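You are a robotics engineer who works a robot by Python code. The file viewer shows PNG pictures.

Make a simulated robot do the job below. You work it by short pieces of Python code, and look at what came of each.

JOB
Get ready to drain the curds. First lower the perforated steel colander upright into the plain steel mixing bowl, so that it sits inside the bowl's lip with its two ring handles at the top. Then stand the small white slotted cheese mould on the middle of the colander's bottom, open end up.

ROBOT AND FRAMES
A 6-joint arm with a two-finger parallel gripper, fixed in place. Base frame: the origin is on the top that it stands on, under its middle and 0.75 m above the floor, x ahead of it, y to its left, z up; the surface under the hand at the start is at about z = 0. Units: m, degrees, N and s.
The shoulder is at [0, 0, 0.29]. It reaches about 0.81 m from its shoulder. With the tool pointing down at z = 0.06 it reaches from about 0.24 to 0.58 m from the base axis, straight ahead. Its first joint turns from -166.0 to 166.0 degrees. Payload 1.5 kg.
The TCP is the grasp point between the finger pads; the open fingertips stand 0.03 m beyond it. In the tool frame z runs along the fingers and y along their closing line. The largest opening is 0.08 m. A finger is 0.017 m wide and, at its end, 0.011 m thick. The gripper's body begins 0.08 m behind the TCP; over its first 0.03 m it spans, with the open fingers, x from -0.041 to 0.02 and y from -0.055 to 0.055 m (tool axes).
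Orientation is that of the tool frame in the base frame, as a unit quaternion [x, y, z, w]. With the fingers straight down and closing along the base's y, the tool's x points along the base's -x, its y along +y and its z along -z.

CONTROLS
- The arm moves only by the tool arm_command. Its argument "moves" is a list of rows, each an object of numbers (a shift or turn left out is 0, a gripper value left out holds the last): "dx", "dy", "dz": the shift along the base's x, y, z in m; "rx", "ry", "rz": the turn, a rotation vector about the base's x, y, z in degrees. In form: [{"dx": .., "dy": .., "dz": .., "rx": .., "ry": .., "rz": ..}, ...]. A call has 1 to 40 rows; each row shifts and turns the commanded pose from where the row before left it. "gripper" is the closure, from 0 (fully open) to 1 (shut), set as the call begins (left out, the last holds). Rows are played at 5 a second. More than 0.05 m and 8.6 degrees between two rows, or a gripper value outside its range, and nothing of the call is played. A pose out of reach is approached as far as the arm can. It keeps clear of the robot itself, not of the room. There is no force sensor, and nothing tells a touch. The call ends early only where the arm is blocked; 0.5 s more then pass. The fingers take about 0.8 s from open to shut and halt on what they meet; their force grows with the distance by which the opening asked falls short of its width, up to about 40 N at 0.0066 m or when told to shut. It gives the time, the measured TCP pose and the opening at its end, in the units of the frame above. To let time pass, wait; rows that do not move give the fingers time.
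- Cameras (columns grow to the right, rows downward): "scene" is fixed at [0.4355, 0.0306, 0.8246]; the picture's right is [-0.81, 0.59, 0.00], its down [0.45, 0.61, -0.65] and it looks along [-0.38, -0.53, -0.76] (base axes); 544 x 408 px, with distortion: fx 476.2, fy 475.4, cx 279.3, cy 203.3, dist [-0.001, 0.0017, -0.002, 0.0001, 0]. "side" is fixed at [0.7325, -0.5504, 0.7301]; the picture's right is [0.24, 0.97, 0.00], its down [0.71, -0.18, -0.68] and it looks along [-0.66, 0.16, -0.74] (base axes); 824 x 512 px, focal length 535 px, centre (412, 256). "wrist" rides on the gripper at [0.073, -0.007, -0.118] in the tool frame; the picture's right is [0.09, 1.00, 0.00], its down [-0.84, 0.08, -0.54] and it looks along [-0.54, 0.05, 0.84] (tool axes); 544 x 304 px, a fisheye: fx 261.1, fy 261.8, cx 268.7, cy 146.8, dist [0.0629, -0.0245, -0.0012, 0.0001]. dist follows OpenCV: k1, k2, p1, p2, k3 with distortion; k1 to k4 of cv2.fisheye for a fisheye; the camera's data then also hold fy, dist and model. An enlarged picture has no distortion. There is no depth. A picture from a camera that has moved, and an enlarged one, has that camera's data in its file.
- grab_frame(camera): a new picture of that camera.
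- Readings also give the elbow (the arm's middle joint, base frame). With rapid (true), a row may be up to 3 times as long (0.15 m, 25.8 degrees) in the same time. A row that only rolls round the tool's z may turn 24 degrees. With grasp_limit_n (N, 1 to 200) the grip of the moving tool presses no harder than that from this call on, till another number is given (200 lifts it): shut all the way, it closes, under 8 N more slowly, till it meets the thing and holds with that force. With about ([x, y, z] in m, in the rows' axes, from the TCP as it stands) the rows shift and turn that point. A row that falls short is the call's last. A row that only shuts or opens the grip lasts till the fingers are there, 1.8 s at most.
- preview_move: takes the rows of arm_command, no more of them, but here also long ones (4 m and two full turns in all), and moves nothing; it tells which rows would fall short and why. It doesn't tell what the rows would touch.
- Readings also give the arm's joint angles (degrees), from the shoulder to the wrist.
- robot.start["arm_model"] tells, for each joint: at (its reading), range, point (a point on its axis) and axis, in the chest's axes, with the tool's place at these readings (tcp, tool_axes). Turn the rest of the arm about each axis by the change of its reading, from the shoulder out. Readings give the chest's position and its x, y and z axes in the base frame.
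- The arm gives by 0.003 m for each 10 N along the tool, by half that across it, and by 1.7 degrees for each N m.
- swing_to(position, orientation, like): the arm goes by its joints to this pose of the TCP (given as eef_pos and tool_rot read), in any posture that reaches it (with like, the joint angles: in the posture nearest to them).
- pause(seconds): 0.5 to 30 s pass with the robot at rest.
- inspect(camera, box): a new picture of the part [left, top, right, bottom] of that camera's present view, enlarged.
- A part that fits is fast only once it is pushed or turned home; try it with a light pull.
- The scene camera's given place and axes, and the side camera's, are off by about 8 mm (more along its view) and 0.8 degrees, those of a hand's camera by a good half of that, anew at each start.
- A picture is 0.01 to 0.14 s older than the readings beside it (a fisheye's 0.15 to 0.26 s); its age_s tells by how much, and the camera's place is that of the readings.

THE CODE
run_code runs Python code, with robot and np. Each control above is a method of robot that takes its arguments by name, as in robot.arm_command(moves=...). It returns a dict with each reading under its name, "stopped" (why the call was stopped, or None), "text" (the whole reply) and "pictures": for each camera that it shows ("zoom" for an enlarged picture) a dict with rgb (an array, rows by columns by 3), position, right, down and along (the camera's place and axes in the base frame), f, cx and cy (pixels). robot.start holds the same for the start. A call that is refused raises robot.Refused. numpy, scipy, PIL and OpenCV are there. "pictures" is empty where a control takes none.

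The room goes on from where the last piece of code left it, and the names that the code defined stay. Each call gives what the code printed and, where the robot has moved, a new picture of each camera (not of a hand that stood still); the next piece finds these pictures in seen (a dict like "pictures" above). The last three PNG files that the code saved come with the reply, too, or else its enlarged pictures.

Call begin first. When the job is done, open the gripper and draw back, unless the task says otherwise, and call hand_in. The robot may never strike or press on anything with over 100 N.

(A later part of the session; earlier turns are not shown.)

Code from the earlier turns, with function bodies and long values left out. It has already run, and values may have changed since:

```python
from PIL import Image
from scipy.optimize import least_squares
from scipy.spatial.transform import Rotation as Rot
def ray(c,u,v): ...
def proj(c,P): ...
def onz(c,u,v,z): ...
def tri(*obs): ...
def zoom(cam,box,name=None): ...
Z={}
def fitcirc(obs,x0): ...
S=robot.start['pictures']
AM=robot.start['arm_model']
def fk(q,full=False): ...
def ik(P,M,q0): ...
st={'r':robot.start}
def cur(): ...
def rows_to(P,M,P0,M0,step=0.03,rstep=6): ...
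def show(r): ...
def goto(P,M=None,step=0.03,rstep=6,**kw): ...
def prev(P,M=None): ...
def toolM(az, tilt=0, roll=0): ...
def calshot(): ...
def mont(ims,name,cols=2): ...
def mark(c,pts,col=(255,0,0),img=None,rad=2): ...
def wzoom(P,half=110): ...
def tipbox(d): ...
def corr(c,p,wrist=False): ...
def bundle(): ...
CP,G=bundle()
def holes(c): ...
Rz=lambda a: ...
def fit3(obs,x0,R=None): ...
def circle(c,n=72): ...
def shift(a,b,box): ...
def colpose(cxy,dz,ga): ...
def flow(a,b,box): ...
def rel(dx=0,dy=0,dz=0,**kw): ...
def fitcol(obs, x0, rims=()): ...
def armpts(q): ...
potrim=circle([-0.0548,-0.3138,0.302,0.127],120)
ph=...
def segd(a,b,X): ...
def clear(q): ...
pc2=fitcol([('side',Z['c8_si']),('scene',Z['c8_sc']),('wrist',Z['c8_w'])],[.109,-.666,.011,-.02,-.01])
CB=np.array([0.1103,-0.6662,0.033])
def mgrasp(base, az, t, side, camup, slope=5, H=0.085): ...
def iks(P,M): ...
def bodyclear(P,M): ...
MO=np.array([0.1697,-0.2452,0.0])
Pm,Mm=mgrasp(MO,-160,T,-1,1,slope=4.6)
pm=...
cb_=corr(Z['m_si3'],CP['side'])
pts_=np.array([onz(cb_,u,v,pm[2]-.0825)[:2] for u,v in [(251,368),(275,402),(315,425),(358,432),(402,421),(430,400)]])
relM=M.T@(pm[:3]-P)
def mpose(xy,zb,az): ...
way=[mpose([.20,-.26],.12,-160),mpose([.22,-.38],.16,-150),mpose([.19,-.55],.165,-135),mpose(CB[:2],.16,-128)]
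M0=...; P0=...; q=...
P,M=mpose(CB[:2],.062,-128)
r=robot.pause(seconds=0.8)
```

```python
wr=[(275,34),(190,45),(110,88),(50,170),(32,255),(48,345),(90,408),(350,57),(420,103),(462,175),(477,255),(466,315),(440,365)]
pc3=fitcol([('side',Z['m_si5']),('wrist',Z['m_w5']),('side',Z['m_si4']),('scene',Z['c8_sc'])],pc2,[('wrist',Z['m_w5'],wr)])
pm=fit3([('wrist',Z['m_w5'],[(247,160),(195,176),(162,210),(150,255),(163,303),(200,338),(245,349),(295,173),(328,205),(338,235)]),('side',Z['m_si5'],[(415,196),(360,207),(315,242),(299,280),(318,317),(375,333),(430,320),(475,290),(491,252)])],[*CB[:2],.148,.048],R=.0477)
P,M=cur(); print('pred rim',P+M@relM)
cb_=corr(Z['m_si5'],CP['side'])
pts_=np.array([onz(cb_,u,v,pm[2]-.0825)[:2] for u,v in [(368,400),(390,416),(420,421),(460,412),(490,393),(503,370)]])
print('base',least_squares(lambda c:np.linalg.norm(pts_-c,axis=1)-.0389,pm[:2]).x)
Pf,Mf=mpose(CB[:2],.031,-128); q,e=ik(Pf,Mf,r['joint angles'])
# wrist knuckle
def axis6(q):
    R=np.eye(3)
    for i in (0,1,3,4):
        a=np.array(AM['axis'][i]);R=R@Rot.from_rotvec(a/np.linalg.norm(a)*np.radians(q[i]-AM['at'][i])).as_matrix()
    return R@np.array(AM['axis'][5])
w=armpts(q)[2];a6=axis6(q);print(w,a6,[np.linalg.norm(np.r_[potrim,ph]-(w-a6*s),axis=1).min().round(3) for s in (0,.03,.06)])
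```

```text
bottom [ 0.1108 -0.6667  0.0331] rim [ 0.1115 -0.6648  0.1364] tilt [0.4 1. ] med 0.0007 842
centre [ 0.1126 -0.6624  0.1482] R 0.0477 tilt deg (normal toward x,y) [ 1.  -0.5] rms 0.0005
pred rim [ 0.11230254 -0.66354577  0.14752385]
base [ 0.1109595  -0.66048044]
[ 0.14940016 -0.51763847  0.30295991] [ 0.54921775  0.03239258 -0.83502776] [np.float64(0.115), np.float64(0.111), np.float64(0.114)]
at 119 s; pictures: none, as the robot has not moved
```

```python
P,M=cur()
Mf=mpose(CB[:2],.033,-128)[1]
Pt=np.array([P[0]-0.0015,P[1]-0.0045,0.1195])
r=goto(Pt+[0,0,0.010],Mf,step=.005)
wref=robot.grab_frame(camera='wrist')['pictures']['wrist']['rgb']
for dz in (.005,.002):
    r=goto(Pt+[0,0,dz],Mf,step=.002)
    r=robot.pause(seconds=0.5); st['r']=r
    w=robot.grab_frame(camera='wrist')['pictures']['wrist']['rgb']
    print(dz,r['eef_pos'],flow(wref,w,(130,55,215,190)))
Z['m_w6']=zoom('wrist',[90,10,340,240],'c.png')
Z['m_si6']=zoom('side',[200,205,320,310],'b.png')
Z['m_sc6']=zoom('scene',[170,115,260,195],'a.png')
```

```text
t 120.7 pos [0.0816, -0.6306, 0.1291] rot [-0.407, 0.862, -0.166, -0.253] w 0.0032 q [74.0, 61.1, 0.0, 54.9, -50.7, 52.3, -116.2] stopped None
t 121.6 pos [0.0808, -0.6317, 0.1248] rot [-0.407, 0.862, -0.166, -0.253] w 0.0032 q [74.0, 61.5, 0.0, 55.0, -50.9, 51.9, -115.7] stopped None
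0.005 [0.0809, -0.6317, 0.1248] [-0.2  -0.02]
t 122.7 pos [0.0809, -0.6316, 0.1226] rot [-0.406, 0.862, -0.167, -0.253] w 0.0032 q [74.0, 61.6, 0.0, 55.5, -51.1, 51.1, -114.7] stopped None
0.002 [0.0809, -0.6316, 0.1226] [-0.47 -0.14]
at 123 s; pictures: scene, wrist, side, c.png, b.png, a.png
```

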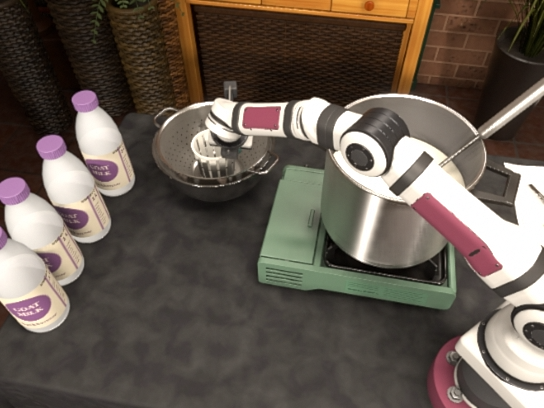

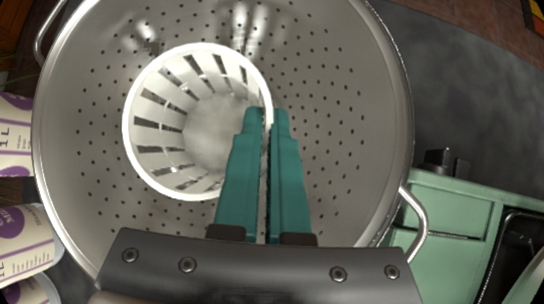

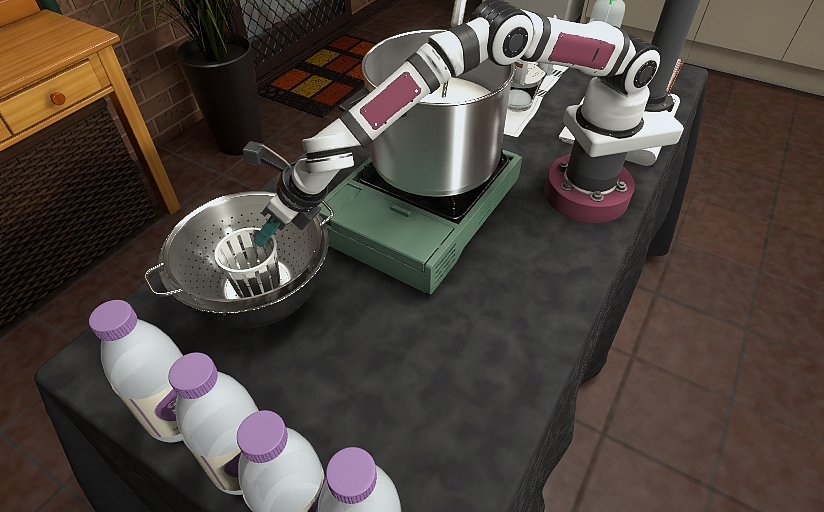

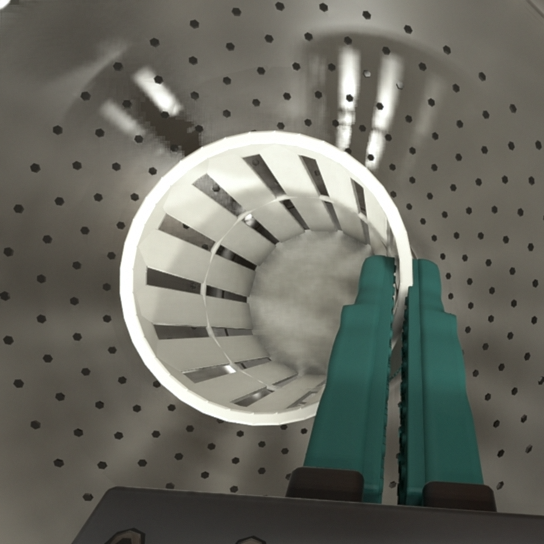

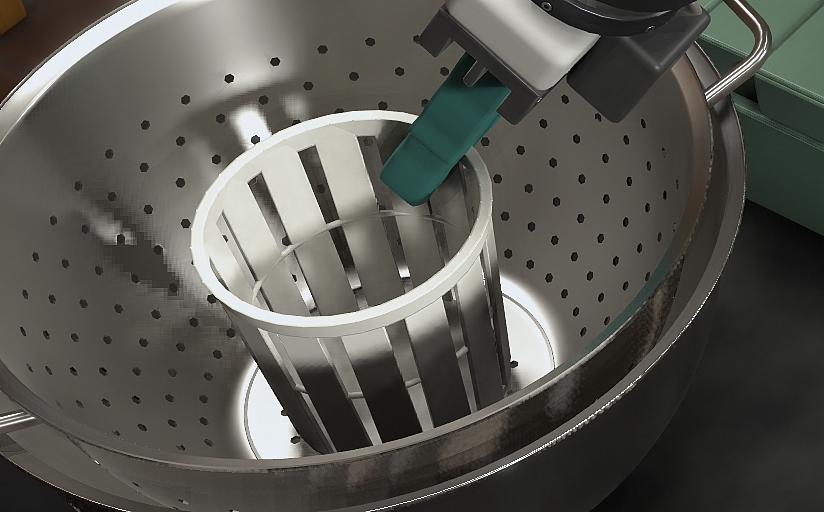

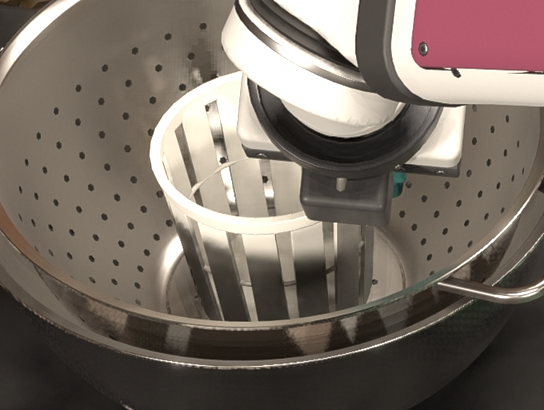

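```python
w0=zoom('wrist',[110,30,230,210])['rgb']
for k in range(2):
    r=rel(0,0,-0.002)
    r=robot.pause(seconds=0.5); st['r']=r
    w=zoom('wrist',[110,30,230,210])['rgb']
    print(r['eef_pos'],r['tool_rot'],flow(w0,w,(130,130,330,420)))
    if r['eef_pos'][2]<0.1195: break
for g in (0.9,0.8,0.68):
    r=robot.arm_command(moves=[{},{},{}],gripper=g); st['r']=r; show(r)
r=robot.pause(seconds=0.6); st['r']=r
Z['m_w6']=zoom('wrist',[90,10,340,240],'c.png')
Z['m_si6']=zoom('side',[200,205,320,310],'b.png')
```

```text
[0.082, -0.6311, 0.121] [-0.406, 0.862, -0.168, -0.254] [-0.56 -1.76]
[0.0818, -0.6316, 0.1199] [-0.408, 0.861, -0.17, -0.253] [-0.96 -1.28]
t 126.1 pos [0.083, -0.6311, 0.1177] rot [-0.409, 0.861, -0.169, -0.252] w 0.009 q [73.9, 61.6, 0.0, 56.4, -51.5, 50.2, -113.7] stopped None
t 127.3 pos [0.083, -0.6311, 0.1177] rot [-0.409, 0.861, -0.169, -0.252] w 0.0159 q [74.0, 61.6, 0.0, 56.4, -51.5, 50.2, -113.7] stopped None
t 128.3 pos [0.083, -0.6312, 0.1176] rot [-0.409, 0.861, -0.169, -0.252] w 0.0258 q [74.0, 61.6, 0.0, 56.4, -51.5, 50.2, -113.7] stopped None
at 129 s; pictures: scene, wrist, side, c.png, b.png
```

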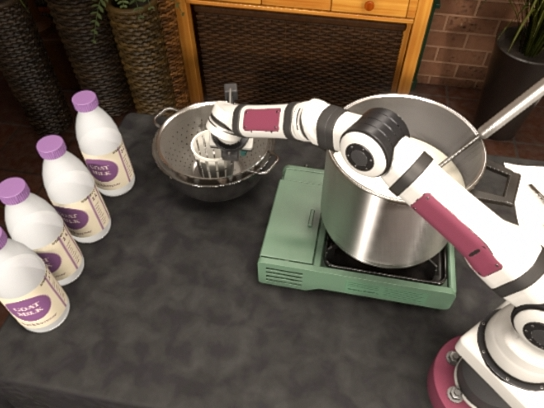

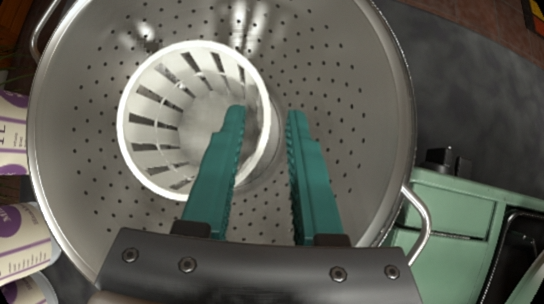

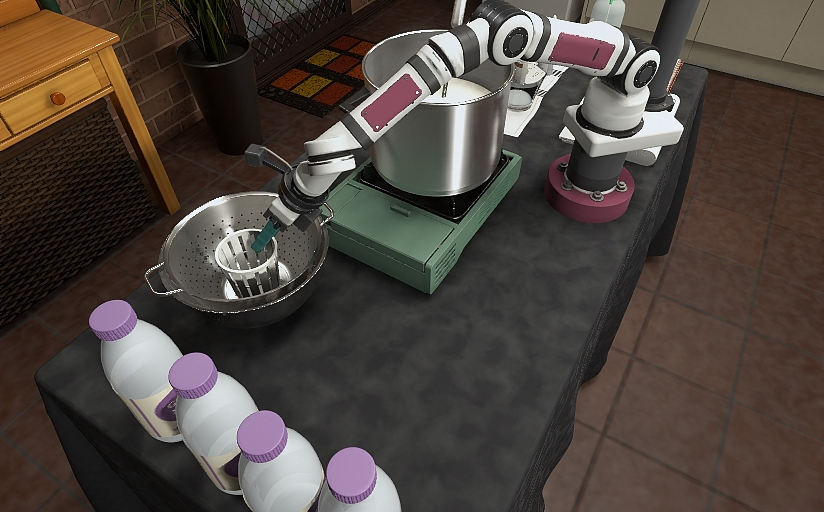

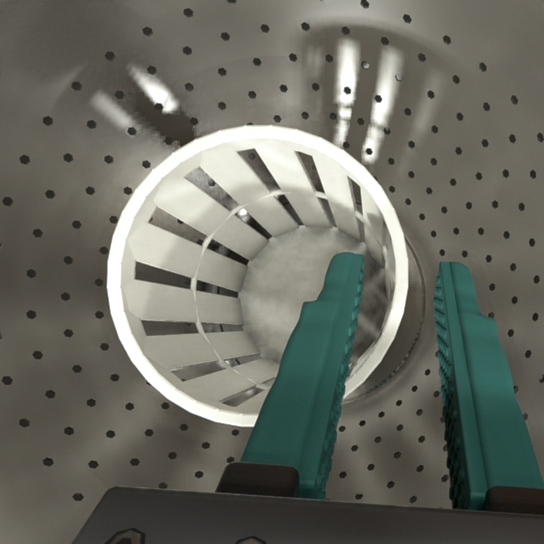

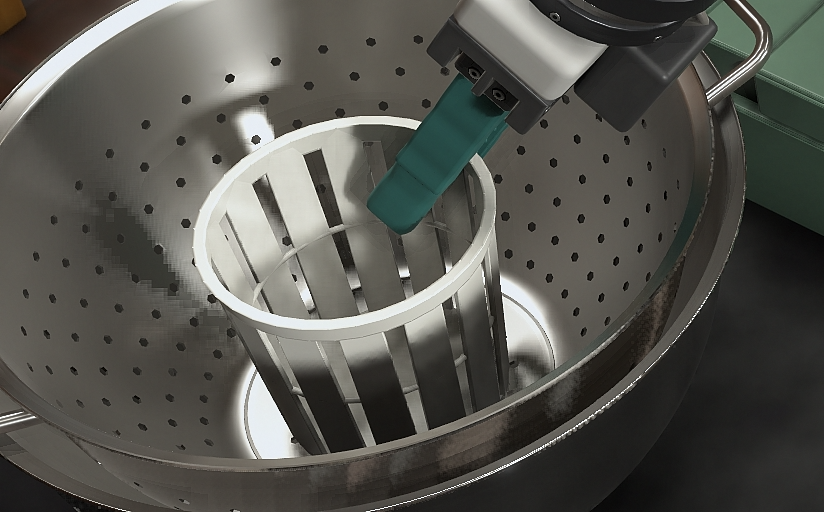

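```python
P,M=cur()
r=goto(P+[0,0,0.05],Mf,step=.006)
r=goto([CB[0]+0.002,CB[1]+0.012,0.225],Mf,step=.015)
r=robot.arm_command(moves=[{}],gripper=0.0,grasp_limit_n=200); st['r']=r
r=robot.pause(seconds=1.0); st['r']=r; show(r)
Z['f_w']=zoom('wrist',[140,10,400,250],'c.png')
Z['f_si']=zoom('side',[130,165,350,335],'b.png')
```

```text
t 131.1 pos [0.0815, -0.6302, 0.1688] rot [-0.406, 0.863, -0.166, -0.252] w 0.0258 q [73.9, 57.4, 0.0, 54.0, -49.7, 56.9, -120.7] stopped None
t 132.7 pos [0.1137, -0.6518, 0.2235] rot [-0.407, 0.862, -0.164, -0.254] w 0.0258 q [71.5, 72.0, 0.0, 13.0, -52.9, 86.5, -144.1] stopped None
t 134.9 pos [0.1136, -0.6518, 0.2234] rot [-0.406, 0.862, -0.164, -0.254] w 0.0802 q [71.5, 72.0, 0.0, 13.1, -52.9, 86.4, -144.0] stopped None
at 135 s; pictures: scene, wrist, side, c.png, b.png
```

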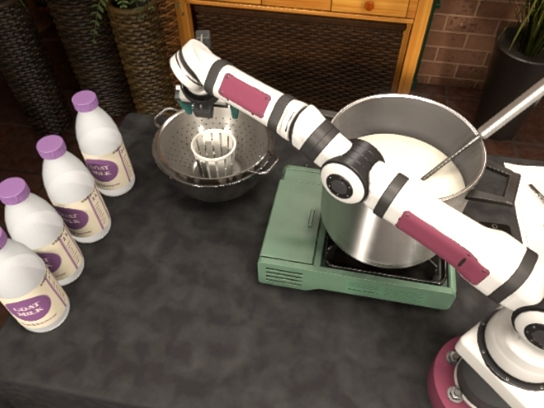

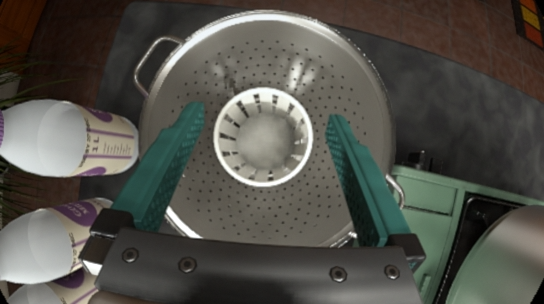

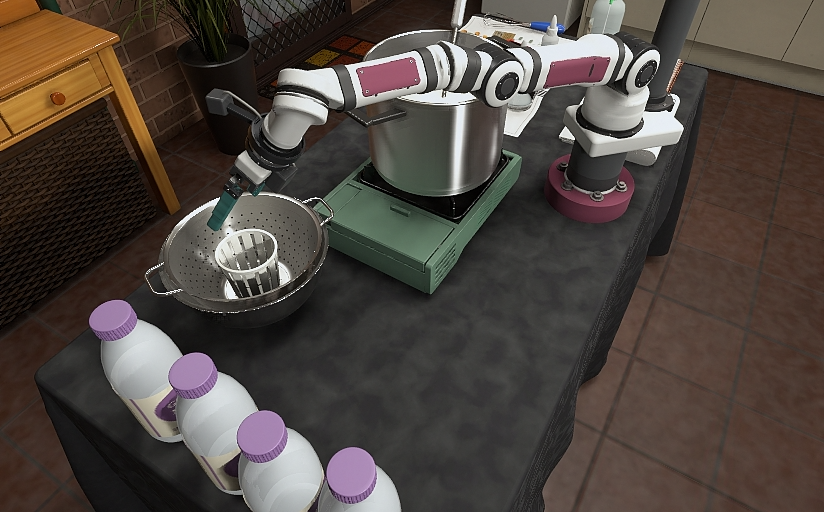

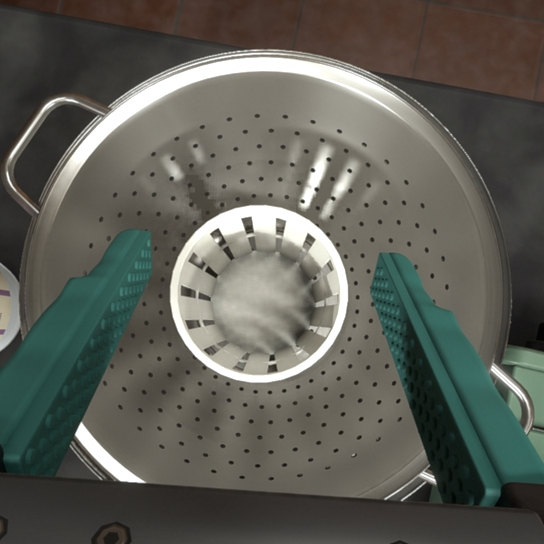

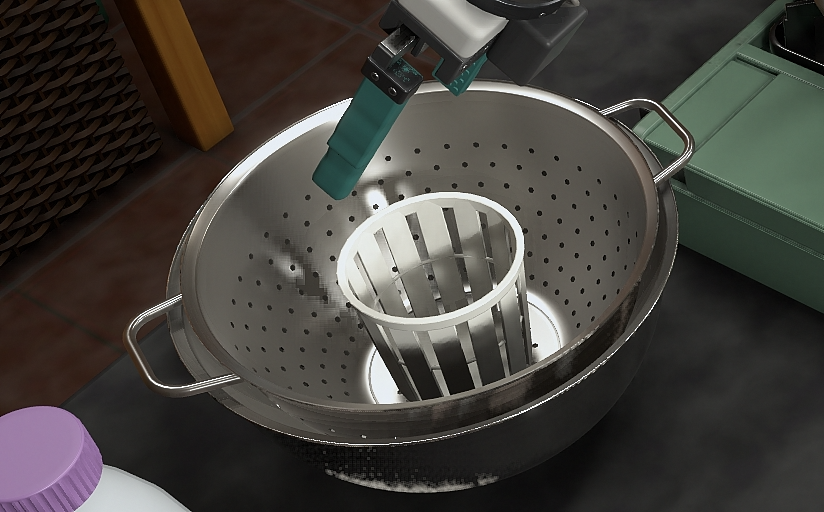

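```python
q=st['r']['joint angles'];print(st['r']['elbow'],{k:float(v) for k,v in clear(q).items()})
way=[(np.array([0.15,-0.56,0.26]),Mf),(np.array([0.27,-0.36,0.30]),toolM(-150,20)),(np.array([0.32,-0.20,0.32]),toolM(180,0))]
P0,M0=cur(); ok=True
c_now=clear(q)['upper']
for P,M in way:
    for s_ in (.1,.3,.6,1):
        Pi=P0+(P-P0)*s_;Mi=Rot.from_rotvec(Rot.from_matrix(M@M0.T).as_rotvec()*s_).as_matrix()@M0
        q,e=ik(Pi,Mi,q); c_=clear(q); ok&=(e<1e-3 and c_['upper']>=c_now and c_['tool']>.1); print(Pi.round(3),e,{k:float(v) for k,v in c_.items()})
    P0,M0=P,M
if ok:
    for P,M in way:
        r=goto(P,M,step=.02,rstep=4)
        if r['stopped']: break
r=robot.pause(seconds=3); st['r']=r
Z['g_si']=zoom('side',[130,165,350,335],'b.png')
Z['g_sc']=zoom('scene',[135,75,295,215],'a.png')
pf=fitcol([('side',Z['g_si']),('wrist',Z['f_w']),('scene',Z['g_sc'])],pc2)
pm=fit3([('wrist',Z['f_w'],[(258,205),(197,230),(170,293),(196,356),(258,382),(321,356),(348,293),(321,230)]),('side',Z['f_si'],[(450,192),(395,202),(352,235),(336,275),(352,310),(410,327),(465,315),(508,283),(525,243),(505,207)])],[*CB[:2],.118,.048],R=.0477)
now={k:robot.grab_frame(camera=k)['pictures'][k]['rgb'] for k in ('side','scene')}
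for n,b in (('pot',(365,40,515,190)),('stove',(335,190,470,290)),('bottles',(90,300,400,505))): print(n,flow(S['side']['rgb'],now['side'],b))
Image.fromarray(np.clip(np.abs(now['side'].astype(int)-S['side']['rgb'])*3,0,255).astype(np.uint8)).save('c.png')
```

```text
[0.0929, -0.2799, 0.3515] {'upper': 0.051, 'fore': 0.059, 'tool': 0.173, 'cam': 0.21, 'camz': 0.364, 'ez': 0.355}
[ 0.117 -0.643  0.227] 0.0 {'upper': 0.078, 'fore': 0.098, 'tool': 0.169, 'cam': 0.206, 'camz': 0.366, 'ez': 0.396}
[ 0.125 -0.624  0.234] 0.0 {'upper': 0.101, 'fore': 0.132, 'tool': 0.161, 'cam': 0.198, 'camz': 0.374, 'ez': 0.43}
[ 0.135 -0.597  0.245] 0.0 {'upper': 0.122, 'fore': 0.161, 'tool': 0.15, 'cam': 0.188, 'camz': 0.384, 'ez': 0.463}
[ 0.15 -0.56  0.26] 0.0 {'upper': 0.142, 'fore': 0.187, 'tool': 0.138, 'cam': 0.179, 'camz': 0.398, 'ez': 0.494}
[ 0.162 -0.54   0.264] 0.0 {'upper': 0.148, 'fore': 0.197, 'tool': 0.136, 'cam': 0.18, 'camz': 0.403, 'ez': 0.501}
[ 0.186 -0.5    0.272] 0.0 {'upper': 0.156, 'fore': 0.215, 'tool': 0.138, 'cam': 0.185, 'camz': 0.41, 'ez': 0.511}
[ 0.222 -0.44   0.284] 0.0 {'upper': 0.166, 'fore': 0.24, 'tool': 0.165, 'cam': 0.208, 'camz': 0.423, 'ez': 0.522}
[ 0.27 -0.36  0.3 ] 0.0 {'upper': 0.175, 'fore': 0.265, 'tool': 0.201, 'cam': 0.228, 'camz': 0.436, 'ez': 0.529}
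[ 0.275 -0.344  0.302] 0.0 {'upper': 0.177, 'fore': 0.271, 'tool': 0.205, 'cam': 0.226, 'camz': 0.437, 'ez': 0.535}
[ 0.285 -0.312  0.306] 0.0 {'upper': 0.181, 'fore': 0.283, 'tool': 0.213, 'cam': 0.222, 'camz': 0.439, 'ez': 0.546}
[ 0.3   -0.264  0.312] 0.0 {'upper': 0.185, 'fore': 0.299, 'tool': 0.231, 'cam': 0.223, 'camz': 0.439, 'ez': 0.56}
[ 0.32 -0.2   0.32] 0.0 {'upper': 0.189, 'fore': 0.317, 'tool': 0.265, 'cam': 0.236, 'camz': 0.438, 'ez': 0.576}
t 135.5 pos [0.1175, -0.6465, 0.2293] rot [-0.406, 0.862, -0.163, -0.255] w 0.0802 q [70.9, 67.6, 0.0, 21.0, -52.4, 83.0, -140.4] stopped None
t 139.4 pos [0.2705, -0.3574, 0.3003] rot [-0.255, 0.951, -0.048, -0.169] w 0.0802 q [43.3, 31.4, 0.0, 68.4, -52.1, 104.0, -103.6] stopped None
t 141.7 pos [0.318, -0.1996, 0.3196] rot [0.001, 1.0, 0.001, 0.003] w 0.0802 q [32.4, 12.6, 0.0, 90.1, -27.1, 92.0, -59.8] stopped None
bottom [ 0.1105 -0.6672  0.0324] rim [ 0.1117 -0.6666  0.1357] tilt [0.7 0.3] med 0.0006 623
centre [ 0.113  -0.6666  0.12  ] R 0.0477 tilt deg (normal toward x,y) [ 0.9 -0.6] rms 0.0006
pot [-0.02 -0.  ]
stove [-0.02 -0.02]
bottles [ 0.02 -0.01]
at 145 s; pictures: scene, wrist, side, b.png, a.png, c.png
```

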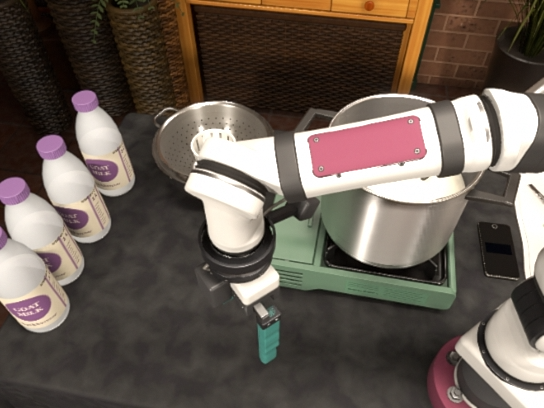

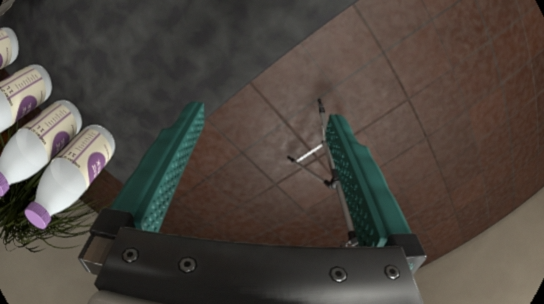

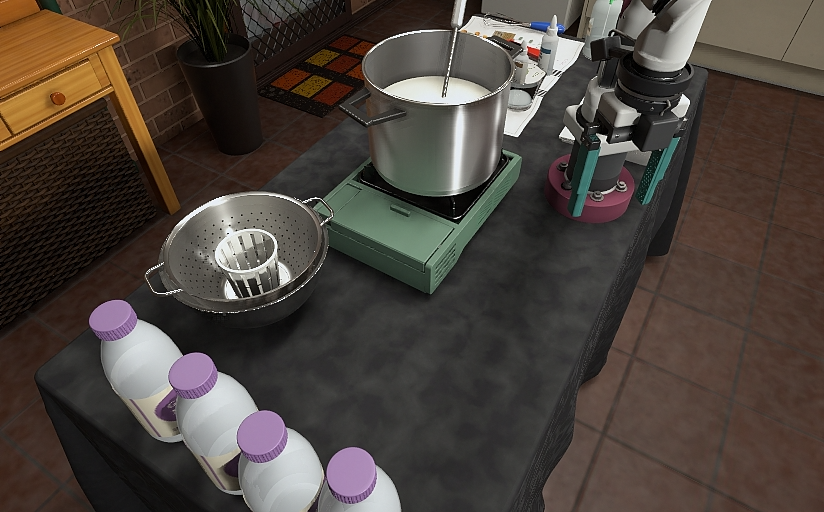

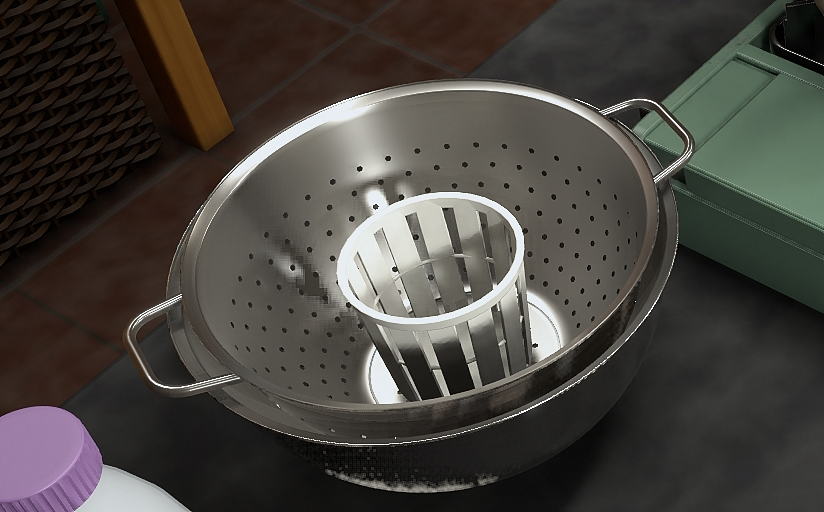

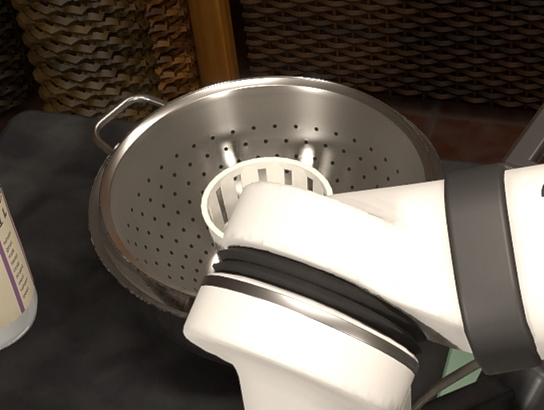

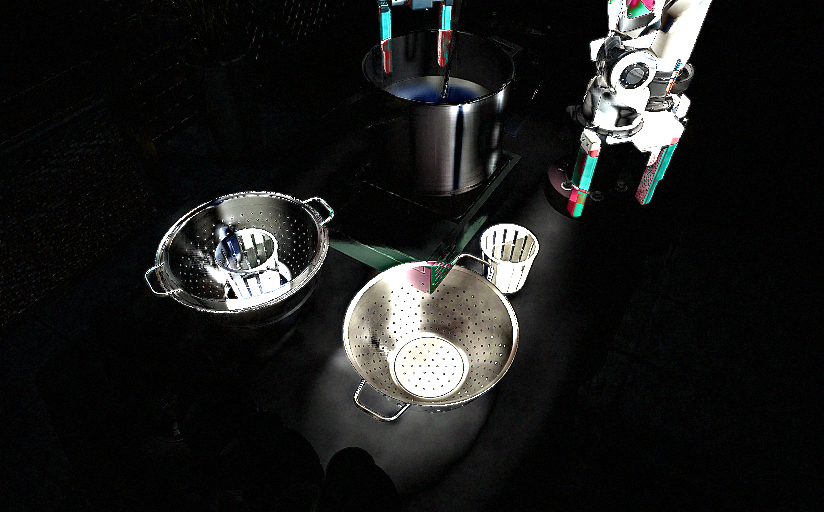

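Request:
hand_in()

```text
Handed in.
```

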